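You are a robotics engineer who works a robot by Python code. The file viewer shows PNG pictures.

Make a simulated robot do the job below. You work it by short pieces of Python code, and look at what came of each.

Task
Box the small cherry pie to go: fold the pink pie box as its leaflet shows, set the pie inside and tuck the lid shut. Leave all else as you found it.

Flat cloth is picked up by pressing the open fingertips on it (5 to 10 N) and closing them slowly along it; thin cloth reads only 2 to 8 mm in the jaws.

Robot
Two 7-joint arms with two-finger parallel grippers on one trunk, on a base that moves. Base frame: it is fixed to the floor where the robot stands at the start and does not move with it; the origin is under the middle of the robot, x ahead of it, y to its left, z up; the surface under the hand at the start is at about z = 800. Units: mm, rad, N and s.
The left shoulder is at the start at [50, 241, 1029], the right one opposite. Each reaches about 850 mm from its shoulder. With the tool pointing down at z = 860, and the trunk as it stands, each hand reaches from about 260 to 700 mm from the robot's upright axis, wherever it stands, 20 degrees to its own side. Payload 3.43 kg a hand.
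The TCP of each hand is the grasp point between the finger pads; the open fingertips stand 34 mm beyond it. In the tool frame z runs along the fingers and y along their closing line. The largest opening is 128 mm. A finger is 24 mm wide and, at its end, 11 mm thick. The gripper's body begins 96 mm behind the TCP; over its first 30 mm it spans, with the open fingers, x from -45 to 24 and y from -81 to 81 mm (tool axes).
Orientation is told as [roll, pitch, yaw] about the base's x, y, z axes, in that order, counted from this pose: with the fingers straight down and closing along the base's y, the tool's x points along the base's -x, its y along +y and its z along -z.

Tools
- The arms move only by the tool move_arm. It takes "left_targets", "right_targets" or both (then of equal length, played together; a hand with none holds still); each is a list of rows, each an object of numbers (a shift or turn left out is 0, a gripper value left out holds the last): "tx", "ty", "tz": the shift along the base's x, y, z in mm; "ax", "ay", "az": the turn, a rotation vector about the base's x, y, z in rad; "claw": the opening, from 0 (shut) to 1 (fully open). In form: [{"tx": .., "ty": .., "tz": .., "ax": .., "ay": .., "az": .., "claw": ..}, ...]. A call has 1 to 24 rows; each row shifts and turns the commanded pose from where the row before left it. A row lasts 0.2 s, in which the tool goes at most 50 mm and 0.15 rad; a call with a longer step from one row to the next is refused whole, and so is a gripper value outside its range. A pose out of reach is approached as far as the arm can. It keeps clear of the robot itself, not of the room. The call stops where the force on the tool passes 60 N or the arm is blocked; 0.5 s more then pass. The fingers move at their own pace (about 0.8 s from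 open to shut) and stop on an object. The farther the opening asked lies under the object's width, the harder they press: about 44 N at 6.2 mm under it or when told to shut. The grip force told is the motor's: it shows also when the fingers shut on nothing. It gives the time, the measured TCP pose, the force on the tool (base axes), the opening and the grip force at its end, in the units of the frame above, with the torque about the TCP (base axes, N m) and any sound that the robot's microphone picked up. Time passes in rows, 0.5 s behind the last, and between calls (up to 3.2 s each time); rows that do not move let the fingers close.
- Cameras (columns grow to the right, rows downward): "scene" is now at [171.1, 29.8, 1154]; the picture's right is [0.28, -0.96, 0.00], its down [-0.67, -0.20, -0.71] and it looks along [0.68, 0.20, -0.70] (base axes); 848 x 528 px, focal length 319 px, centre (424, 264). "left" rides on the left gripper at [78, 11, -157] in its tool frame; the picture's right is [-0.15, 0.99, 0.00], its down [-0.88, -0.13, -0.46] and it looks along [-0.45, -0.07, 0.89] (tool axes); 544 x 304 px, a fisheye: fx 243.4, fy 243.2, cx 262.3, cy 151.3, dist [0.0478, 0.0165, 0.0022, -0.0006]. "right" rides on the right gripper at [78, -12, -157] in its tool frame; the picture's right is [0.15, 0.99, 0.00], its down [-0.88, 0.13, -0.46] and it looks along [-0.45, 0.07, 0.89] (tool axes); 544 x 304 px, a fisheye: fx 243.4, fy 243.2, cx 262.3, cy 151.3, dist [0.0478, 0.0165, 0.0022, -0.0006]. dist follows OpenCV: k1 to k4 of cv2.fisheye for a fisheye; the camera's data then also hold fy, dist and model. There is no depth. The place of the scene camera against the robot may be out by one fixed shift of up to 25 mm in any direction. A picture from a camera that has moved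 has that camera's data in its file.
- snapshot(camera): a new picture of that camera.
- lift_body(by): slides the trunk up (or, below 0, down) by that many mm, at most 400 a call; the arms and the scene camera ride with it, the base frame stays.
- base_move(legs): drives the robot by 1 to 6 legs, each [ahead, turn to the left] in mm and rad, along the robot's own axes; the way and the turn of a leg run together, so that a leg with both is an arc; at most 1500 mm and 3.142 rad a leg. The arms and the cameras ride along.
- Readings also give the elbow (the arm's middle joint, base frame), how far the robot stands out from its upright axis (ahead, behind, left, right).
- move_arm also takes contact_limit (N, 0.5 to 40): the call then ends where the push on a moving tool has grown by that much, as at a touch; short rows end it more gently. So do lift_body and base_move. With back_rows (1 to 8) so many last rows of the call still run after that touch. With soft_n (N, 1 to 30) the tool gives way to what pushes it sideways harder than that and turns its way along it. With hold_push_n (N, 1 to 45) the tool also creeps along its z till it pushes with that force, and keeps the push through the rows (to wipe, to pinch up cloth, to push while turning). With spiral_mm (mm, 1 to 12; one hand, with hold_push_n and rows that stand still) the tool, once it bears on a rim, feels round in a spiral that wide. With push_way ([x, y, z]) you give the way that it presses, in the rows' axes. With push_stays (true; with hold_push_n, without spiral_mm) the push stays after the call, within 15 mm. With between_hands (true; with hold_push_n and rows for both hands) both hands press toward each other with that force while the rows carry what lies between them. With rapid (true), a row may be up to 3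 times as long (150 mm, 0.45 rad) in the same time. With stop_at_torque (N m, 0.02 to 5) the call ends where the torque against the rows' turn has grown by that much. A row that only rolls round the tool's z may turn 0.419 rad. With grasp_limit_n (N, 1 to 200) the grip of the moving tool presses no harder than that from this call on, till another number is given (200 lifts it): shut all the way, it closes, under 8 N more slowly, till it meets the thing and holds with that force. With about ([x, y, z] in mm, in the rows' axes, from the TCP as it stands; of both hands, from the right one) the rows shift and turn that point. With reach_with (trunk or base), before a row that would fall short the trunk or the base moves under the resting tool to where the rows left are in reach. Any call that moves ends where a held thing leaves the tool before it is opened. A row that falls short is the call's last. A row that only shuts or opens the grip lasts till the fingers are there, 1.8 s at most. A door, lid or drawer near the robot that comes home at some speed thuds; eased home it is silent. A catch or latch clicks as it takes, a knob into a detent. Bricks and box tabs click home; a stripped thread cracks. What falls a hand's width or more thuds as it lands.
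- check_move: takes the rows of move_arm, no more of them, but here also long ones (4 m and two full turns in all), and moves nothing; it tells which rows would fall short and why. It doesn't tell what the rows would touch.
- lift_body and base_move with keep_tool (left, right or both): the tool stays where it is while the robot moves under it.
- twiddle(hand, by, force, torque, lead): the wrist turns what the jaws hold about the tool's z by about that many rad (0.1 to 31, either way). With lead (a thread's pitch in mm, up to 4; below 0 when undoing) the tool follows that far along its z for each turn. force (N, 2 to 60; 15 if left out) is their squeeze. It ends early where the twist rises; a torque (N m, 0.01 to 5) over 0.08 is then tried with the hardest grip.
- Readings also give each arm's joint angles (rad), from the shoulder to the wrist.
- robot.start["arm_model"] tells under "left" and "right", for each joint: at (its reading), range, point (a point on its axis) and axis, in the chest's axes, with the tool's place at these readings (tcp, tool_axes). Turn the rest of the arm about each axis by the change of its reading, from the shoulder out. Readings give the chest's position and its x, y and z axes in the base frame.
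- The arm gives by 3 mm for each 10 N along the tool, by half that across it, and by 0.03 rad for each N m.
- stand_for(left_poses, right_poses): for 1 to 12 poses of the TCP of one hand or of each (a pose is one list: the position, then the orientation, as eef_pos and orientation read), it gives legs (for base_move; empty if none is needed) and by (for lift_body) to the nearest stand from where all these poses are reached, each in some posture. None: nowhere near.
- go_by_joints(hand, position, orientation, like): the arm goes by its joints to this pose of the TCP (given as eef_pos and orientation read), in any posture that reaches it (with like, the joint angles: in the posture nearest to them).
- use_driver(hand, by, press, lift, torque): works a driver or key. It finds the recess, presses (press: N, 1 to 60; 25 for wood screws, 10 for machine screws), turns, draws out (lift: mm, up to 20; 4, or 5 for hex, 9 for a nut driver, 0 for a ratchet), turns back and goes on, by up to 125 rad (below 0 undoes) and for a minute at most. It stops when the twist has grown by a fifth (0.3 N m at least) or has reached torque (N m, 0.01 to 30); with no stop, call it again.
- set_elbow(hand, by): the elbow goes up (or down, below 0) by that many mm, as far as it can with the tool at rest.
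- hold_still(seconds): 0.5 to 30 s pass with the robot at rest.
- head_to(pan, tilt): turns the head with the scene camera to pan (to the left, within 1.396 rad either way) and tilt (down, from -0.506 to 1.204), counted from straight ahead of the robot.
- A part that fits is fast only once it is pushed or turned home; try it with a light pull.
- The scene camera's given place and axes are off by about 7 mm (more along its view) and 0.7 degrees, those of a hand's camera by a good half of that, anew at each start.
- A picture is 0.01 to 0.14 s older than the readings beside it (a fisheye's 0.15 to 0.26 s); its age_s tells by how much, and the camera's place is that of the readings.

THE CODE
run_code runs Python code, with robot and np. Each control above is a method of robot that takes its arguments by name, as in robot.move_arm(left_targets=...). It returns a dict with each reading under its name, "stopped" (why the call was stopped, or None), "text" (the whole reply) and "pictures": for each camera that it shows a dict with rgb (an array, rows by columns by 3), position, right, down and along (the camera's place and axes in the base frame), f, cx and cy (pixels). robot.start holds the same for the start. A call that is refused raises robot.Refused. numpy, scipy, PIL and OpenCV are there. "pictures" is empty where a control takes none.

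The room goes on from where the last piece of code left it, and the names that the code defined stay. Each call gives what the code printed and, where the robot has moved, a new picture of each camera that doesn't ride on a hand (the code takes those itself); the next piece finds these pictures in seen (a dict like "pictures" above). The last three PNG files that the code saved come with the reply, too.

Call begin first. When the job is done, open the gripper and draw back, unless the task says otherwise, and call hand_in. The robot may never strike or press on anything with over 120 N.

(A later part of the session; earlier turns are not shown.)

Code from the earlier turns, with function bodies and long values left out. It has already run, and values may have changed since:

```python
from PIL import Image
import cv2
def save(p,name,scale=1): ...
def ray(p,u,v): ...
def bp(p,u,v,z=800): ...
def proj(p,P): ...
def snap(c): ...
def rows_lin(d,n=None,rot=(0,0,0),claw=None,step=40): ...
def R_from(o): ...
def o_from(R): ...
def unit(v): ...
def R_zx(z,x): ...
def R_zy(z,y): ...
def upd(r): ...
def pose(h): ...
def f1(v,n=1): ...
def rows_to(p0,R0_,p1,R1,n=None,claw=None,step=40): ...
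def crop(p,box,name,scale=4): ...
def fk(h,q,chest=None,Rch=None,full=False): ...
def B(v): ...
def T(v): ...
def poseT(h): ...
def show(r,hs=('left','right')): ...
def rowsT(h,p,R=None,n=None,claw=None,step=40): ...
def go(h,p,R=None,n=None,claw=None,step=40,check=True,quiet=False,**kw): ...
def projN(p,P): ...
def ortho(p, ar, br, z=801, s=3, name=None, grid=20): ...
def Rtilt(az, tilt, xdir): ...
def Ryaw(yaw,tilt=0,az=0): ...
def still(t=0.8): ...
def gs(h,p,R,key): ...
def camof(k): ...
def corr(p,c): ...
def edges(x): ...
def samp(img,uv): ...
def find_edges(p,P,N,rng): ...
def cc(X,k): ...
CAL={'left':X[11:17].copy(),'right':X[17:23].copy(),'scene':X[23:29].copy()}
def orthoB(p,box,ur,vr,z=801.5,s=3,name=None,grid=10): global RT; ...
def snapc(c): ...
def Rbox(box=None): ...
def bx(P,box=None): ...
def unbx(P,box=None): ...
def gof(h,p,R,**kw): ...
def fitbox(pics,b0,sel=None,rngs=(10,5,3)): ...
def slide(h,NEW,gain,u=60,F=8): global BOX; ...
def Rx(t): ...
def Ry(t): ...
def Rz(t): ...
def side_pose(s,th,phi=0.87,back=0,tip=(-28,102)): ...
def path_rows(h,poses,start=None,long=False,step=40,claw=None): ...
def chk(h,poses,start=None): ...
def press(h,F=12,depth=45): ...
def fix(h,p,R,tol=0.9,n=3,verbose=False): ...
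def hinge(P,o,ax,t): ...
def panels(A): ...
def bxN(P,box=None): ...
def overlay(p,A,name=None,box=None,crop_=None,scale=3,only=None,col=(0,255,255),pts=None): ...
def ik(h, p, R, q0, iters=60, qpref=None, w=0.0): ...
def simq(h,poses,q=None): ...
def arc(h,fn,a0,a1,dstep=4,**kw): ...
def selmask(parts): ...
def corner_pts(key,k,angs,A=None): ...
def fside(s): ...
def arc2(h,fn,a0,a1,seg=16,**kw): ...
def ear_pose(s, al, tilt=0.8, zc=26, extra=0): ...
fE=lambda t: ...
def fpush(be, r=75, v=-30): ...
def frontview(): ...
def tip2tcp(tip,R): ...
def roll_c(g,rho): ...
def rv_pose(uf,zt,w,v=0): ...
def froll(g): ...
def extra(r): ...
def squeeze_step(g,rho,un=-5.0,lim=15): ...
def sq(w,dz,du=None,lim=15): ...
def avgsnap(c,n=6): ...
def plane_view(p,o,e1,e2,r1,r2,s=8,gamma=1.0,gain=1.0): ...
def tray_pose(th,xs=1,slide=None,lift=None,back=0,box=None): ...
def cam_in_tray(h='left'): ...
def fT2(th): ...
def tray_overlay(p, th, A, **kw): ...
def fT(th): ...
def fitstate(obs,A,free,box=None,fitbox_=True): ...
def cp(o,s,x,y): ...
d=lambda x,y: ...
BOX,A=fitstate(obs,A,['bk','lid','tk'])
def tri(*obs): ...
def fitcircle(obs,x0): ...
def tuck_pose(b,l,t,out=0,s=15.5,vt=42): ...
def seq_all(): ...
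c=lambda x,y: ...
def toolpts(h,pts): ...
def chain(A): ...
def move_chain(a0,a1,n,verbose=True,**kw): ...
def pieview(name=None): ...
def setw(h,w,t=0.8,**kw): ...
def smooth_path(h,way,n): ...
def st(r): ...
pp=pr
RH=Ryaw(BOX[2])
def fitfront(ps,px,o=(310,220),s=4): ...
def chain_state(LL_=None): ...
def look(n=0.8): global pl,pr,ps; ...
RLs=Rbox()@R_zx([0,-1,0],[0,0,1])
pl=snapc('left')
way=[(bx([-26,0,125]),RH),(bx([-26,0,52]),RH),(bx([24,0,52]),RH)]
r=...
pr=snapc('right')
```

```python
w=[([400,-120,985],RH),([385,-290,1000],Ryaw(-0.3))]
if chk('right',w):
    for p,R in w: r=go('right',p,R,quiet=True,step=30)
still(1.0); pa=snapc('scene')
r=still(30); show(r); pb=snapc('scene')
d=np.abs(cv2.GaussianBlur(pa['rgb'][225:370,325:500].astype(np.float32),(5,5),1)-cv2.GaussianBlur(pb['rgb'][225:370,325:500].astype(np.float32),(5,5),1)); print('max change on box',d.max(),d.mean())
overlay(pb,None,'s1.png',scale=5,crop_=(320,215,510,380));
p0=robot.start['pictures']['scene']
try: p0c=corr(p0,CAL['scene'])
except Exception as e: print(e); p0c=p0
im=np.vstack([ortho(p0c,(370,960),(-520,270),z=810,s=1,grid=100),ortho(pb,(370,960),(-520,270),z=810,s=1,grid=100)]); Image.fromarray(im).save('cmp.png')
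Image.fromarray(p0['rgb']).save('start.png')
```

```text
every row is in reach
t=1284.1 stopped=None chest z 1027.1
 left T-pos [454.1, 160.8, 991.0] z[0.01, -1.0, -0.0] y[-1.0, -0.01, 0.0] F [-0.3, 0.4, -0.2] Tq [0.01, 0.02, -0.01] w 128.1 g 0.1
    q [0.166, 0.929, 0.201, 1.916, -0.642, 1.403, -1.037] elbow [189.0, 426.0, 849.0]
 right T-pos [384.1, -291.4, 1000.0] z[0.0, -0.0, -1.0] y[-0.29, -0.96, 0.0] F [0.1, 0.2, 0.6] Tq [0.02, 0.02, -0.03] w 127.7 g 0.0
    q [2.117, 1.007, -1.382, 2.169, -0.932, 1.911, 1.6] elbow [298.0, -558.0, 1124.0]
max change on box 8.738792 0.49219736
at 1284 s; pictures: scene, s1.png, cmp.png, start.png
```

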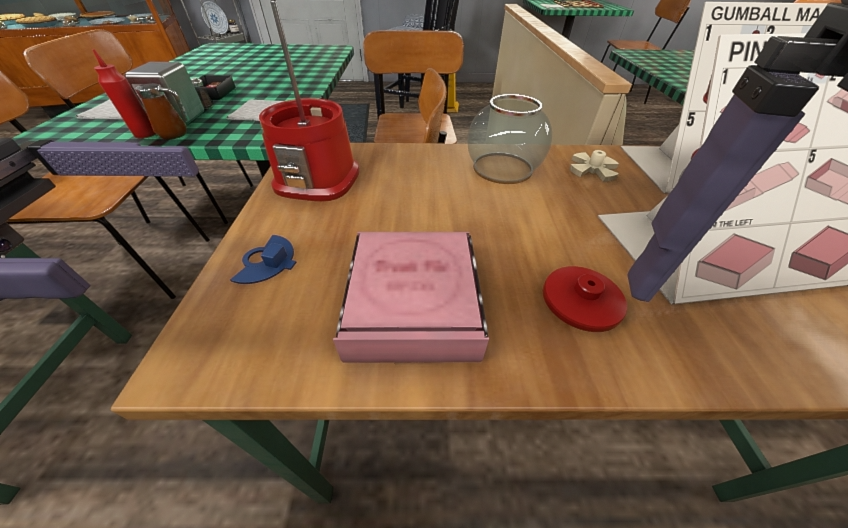

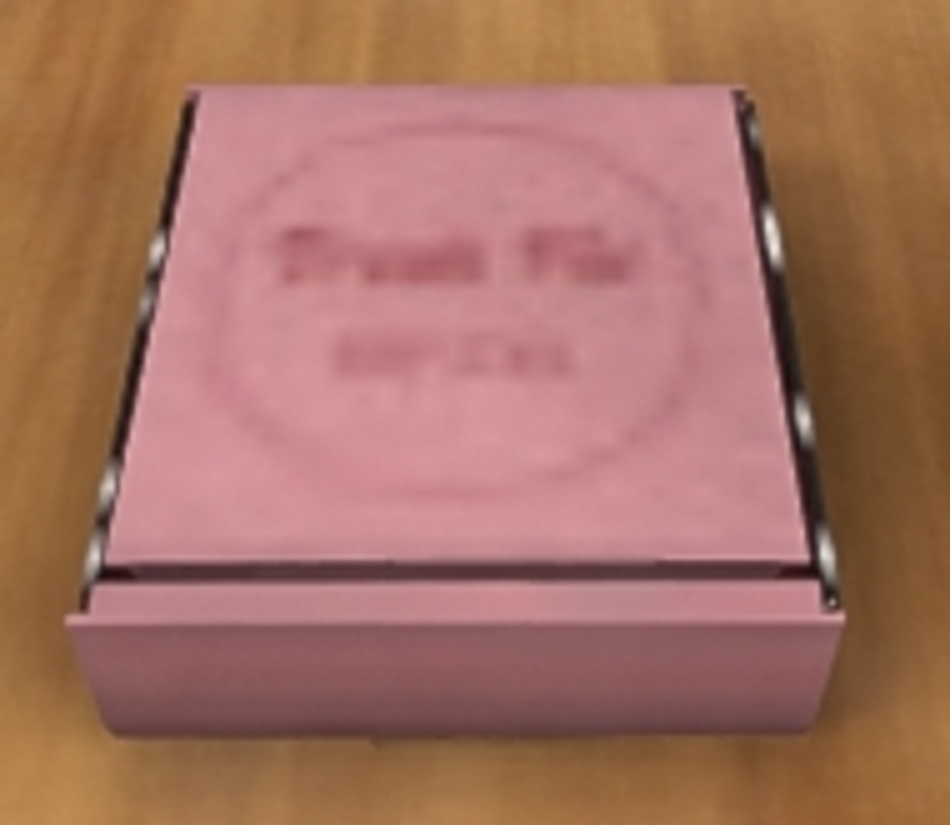

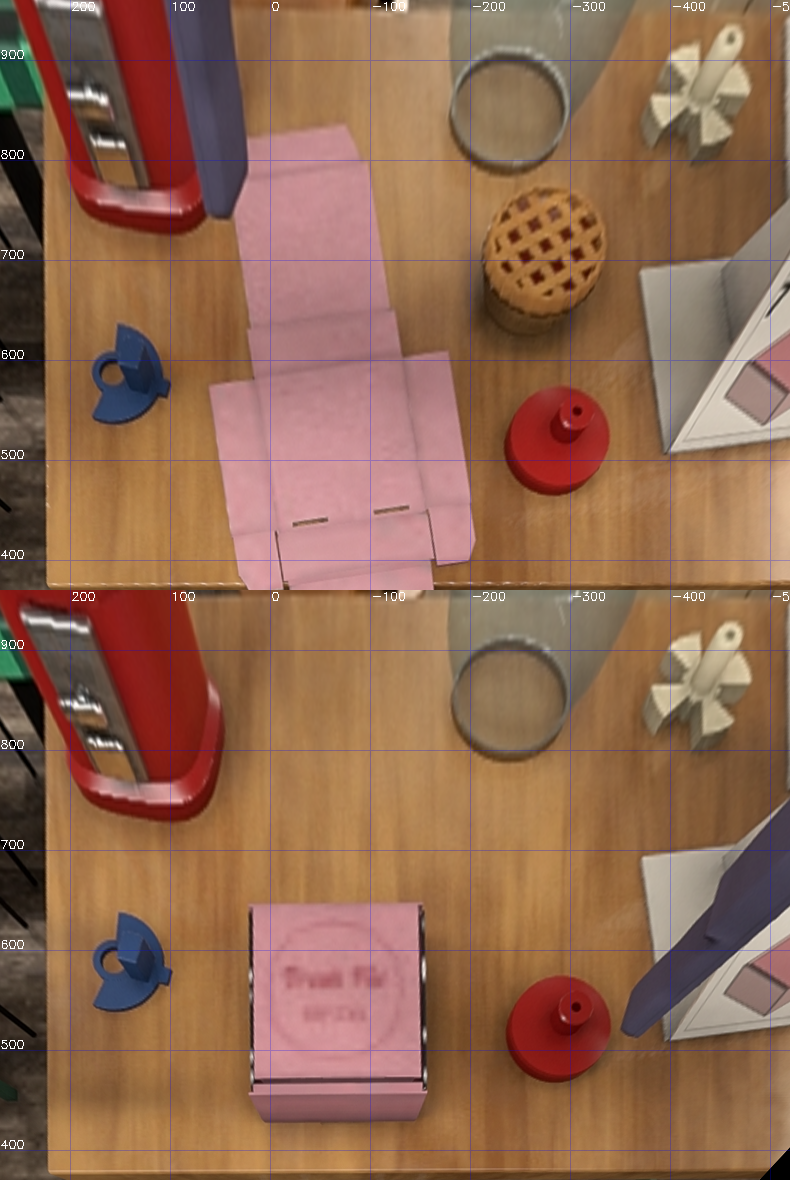

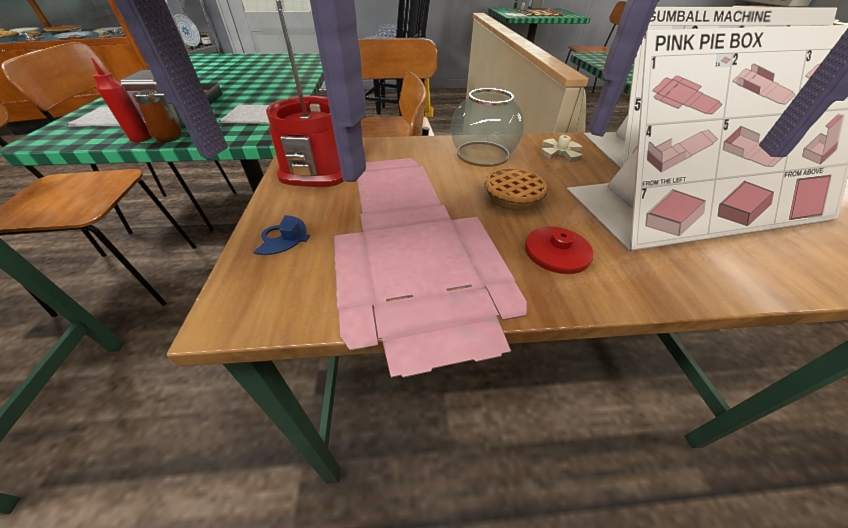

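```python
b2=fitfront(pb,[(66,618),(845,613),(110,738),(810,734)],o=(320,215),s=5)
BOX[:]=b2+np.array([-0.3,0,0]); print(f1(BOX,3))
RH=Ryaw(BOX[2])
w=[([410,-150,975],RH),(bx([25,0,125]),RH),(bx([25,0,80]),RH)]
if chk('right',w):
    go('right',w[0][0],RH,claw=0,quiet=True,step=30)
    go('right',w[1][0],RH,quiet=True,step=25)
    gof('right',bx([25,0,100]),RH)
    z0=unbx(poseT('right')[0])[2]-34
    r=upd(robot.move_arm(right_targets=rows_lin(B([-1.0,0,47.5-z0]),18)+[{},{}],contact_limit=4)); print(r['stopped'],extra(r),'tip',unbx(poseT('right')[0])-[0,0,34])
    for i in range(2):
        r=still(30); print(f1(T(r['right_mean force']),2),extra(r))
ps=snapc('scene'); overlay(ps,None,'s1.png',scale=5,crop_=(320,215,510,380));
```

```text
box [437.283, -69.054, 0.013] {} res [1.1, 1.2, 1.0, 0.9]
[436.983, -69.054, 0.013]
every row is in reach
right err [-1.2, -0.9, -1.0]
None [] tip [21.2 -1.5 48.2]
[0.0, 0.04, 0.18] []
[0.03, 0.01, 0.24] []
at 1355 s; pictures: scene, s1.png
```

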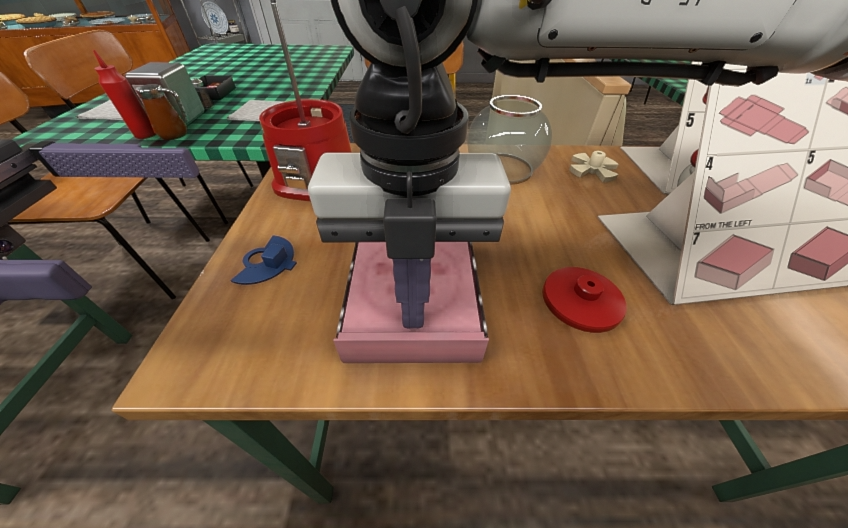

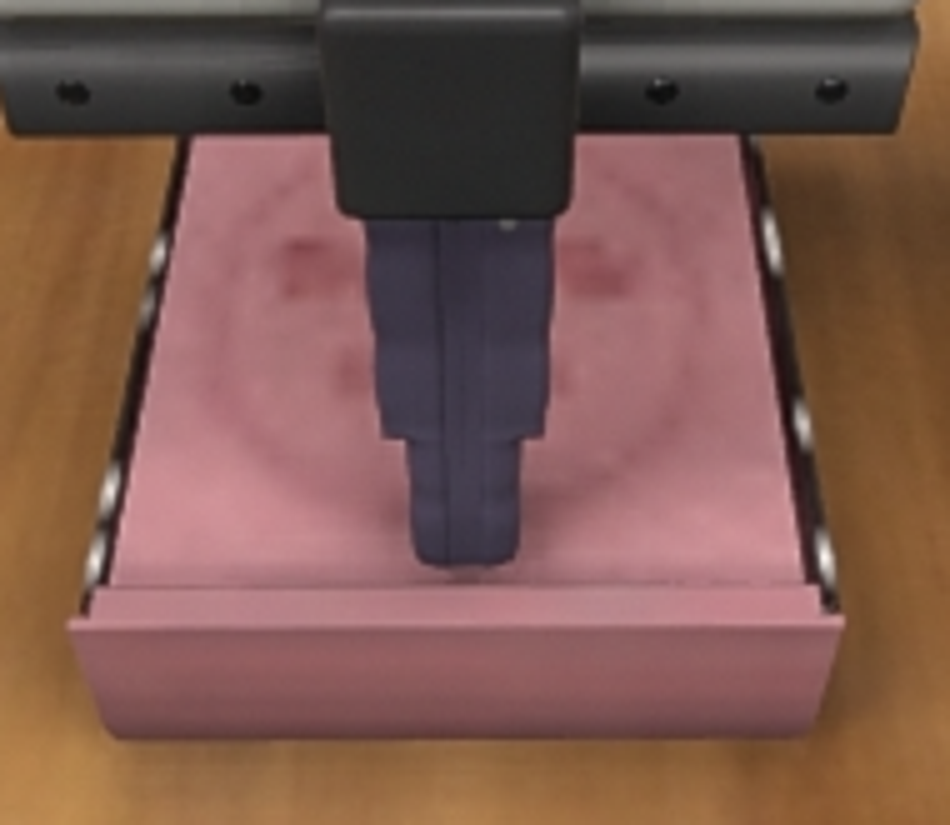

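```python
r=upd(robot.move_arm(right_targets=rows_lin([0,0,10],8))); print(extra(r))
go('right',bx([15,-10,150]),RH,quiet=True,step=25)
go('right',[400,-200,990],RH,quiet=True,step=25,claw=1.0)
go('right',[385,-290,1000],Ryaw(-0.3),quiet=True,step=25)
still(1.0); seq=[snapc('scene')]
for i in range(4):
    r=still(30); seq.append(snapc('scene'))
show(r)
im=np.vstack([overlay(p,None,scale=6,crop_=(325,312,500,350)) for p in seq]); Image.fromarray(im).save('seq.png')
for p in seq: print(np.round(p['rgb'][322:340,380:440,0].mean(1)).astype(int))
pl=snapc('left'); overlay(pl,None,'l.png',scale=2);
```

```text
[]
t=1482.1 stopped=None chest z 1029.9
 left T-pos [454.1, 160.8, 991.0] z[0.02, -1.0, -0.0] y[-1.0, -0.02, 0.0] F [-0.1, -0.3, 0.3] Tq [-0.02, 0.02, -0.02] w 128.1 g 0.0
    q [0.161, 0.927, 0.201, 1.916, -0.646, 1.405, -1.042] elbow [187.0, 424.0, 854.0]
 right T-pos [385.0, -291.6, 1002.5] z[-0.0, -0.01, -1.0] y[-0.3, -0.95, 0.01] F [-0.6, 0.4, 0.4] Tq [0.02, -0.03, 0.02] w 128.0 g 0.1
    q [2.096, 0.991, -1.36, 2.164, -0.935, 1.922, 1.623] elbow [298.0, -557.0, 1126.0]
[211 210 209 207 206 200 194 186 181 177 146 190 196 194 194 194 193 194]
[211 210 209 208 206 200 194 187 182 178 146 190 196 195 195 194 194 194]
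[211 210 209 208 206 200 194 187 182 178 146 190 196 195 194 194 193 194]
[211 210 209 208 206 200 194 187 182 178 146 191 196 195 195 194 194 194]
[211 210 209 208 206 200 194 187 182 178 146 190 196 195 194 194 193 194]
at 1482 s; pictures: scene, seq.png, l.png
```

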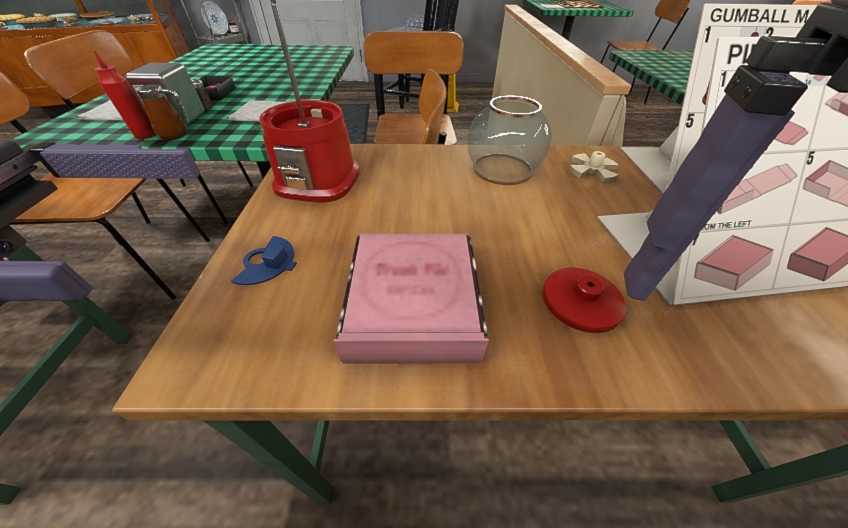

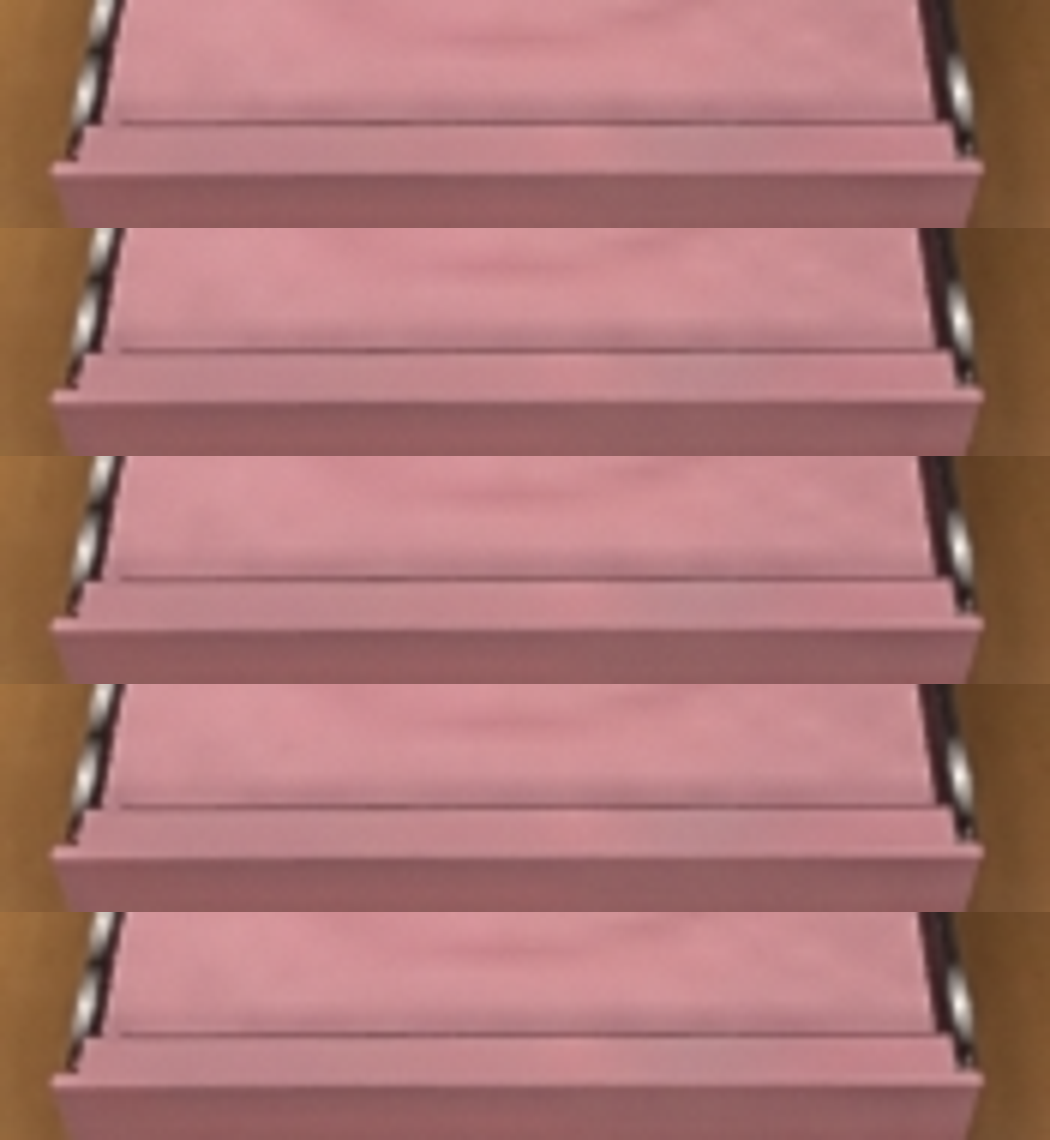

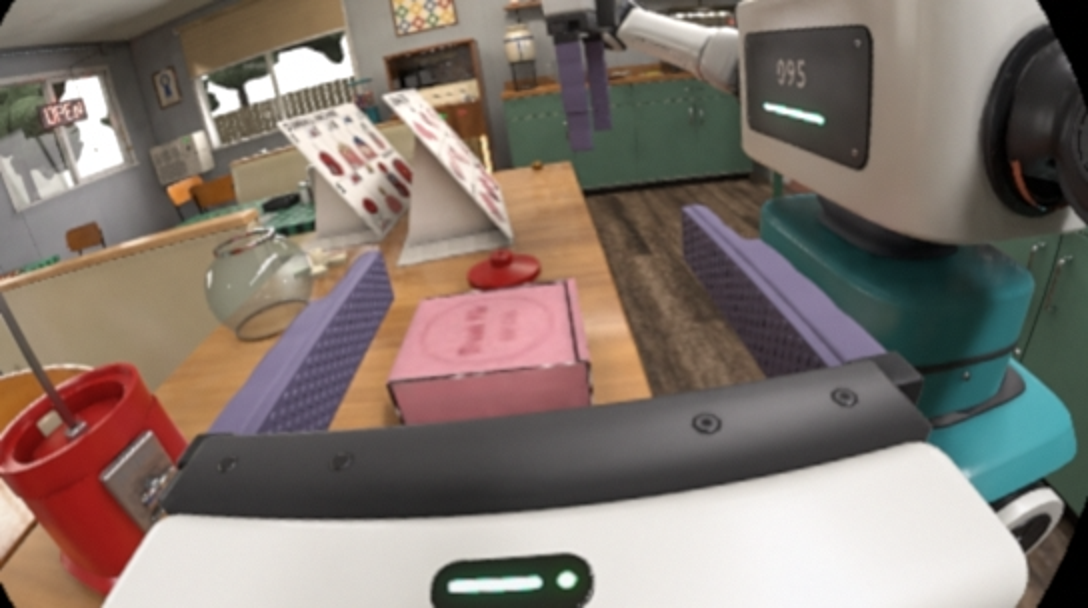

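```python
im=ortho(pp,(400,565),(-152,12),z=829,s=5,grid=10,name='pie_final.png')
```

```text
at 1482 s; pictures: pie_final.png
```

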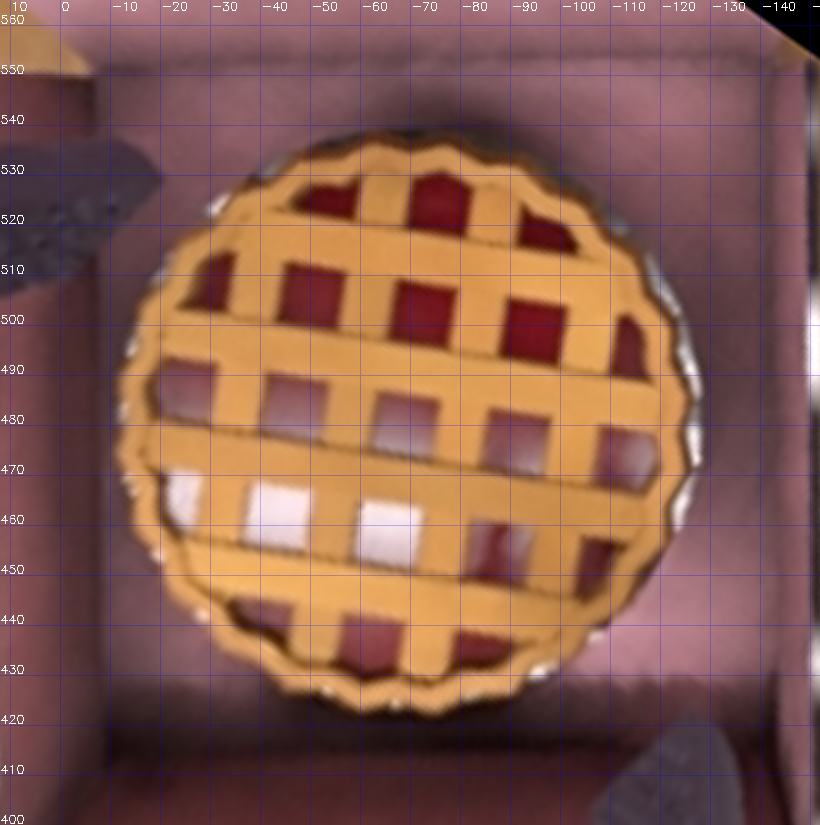

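Request:
hand_in()

```text
Handed in.
```

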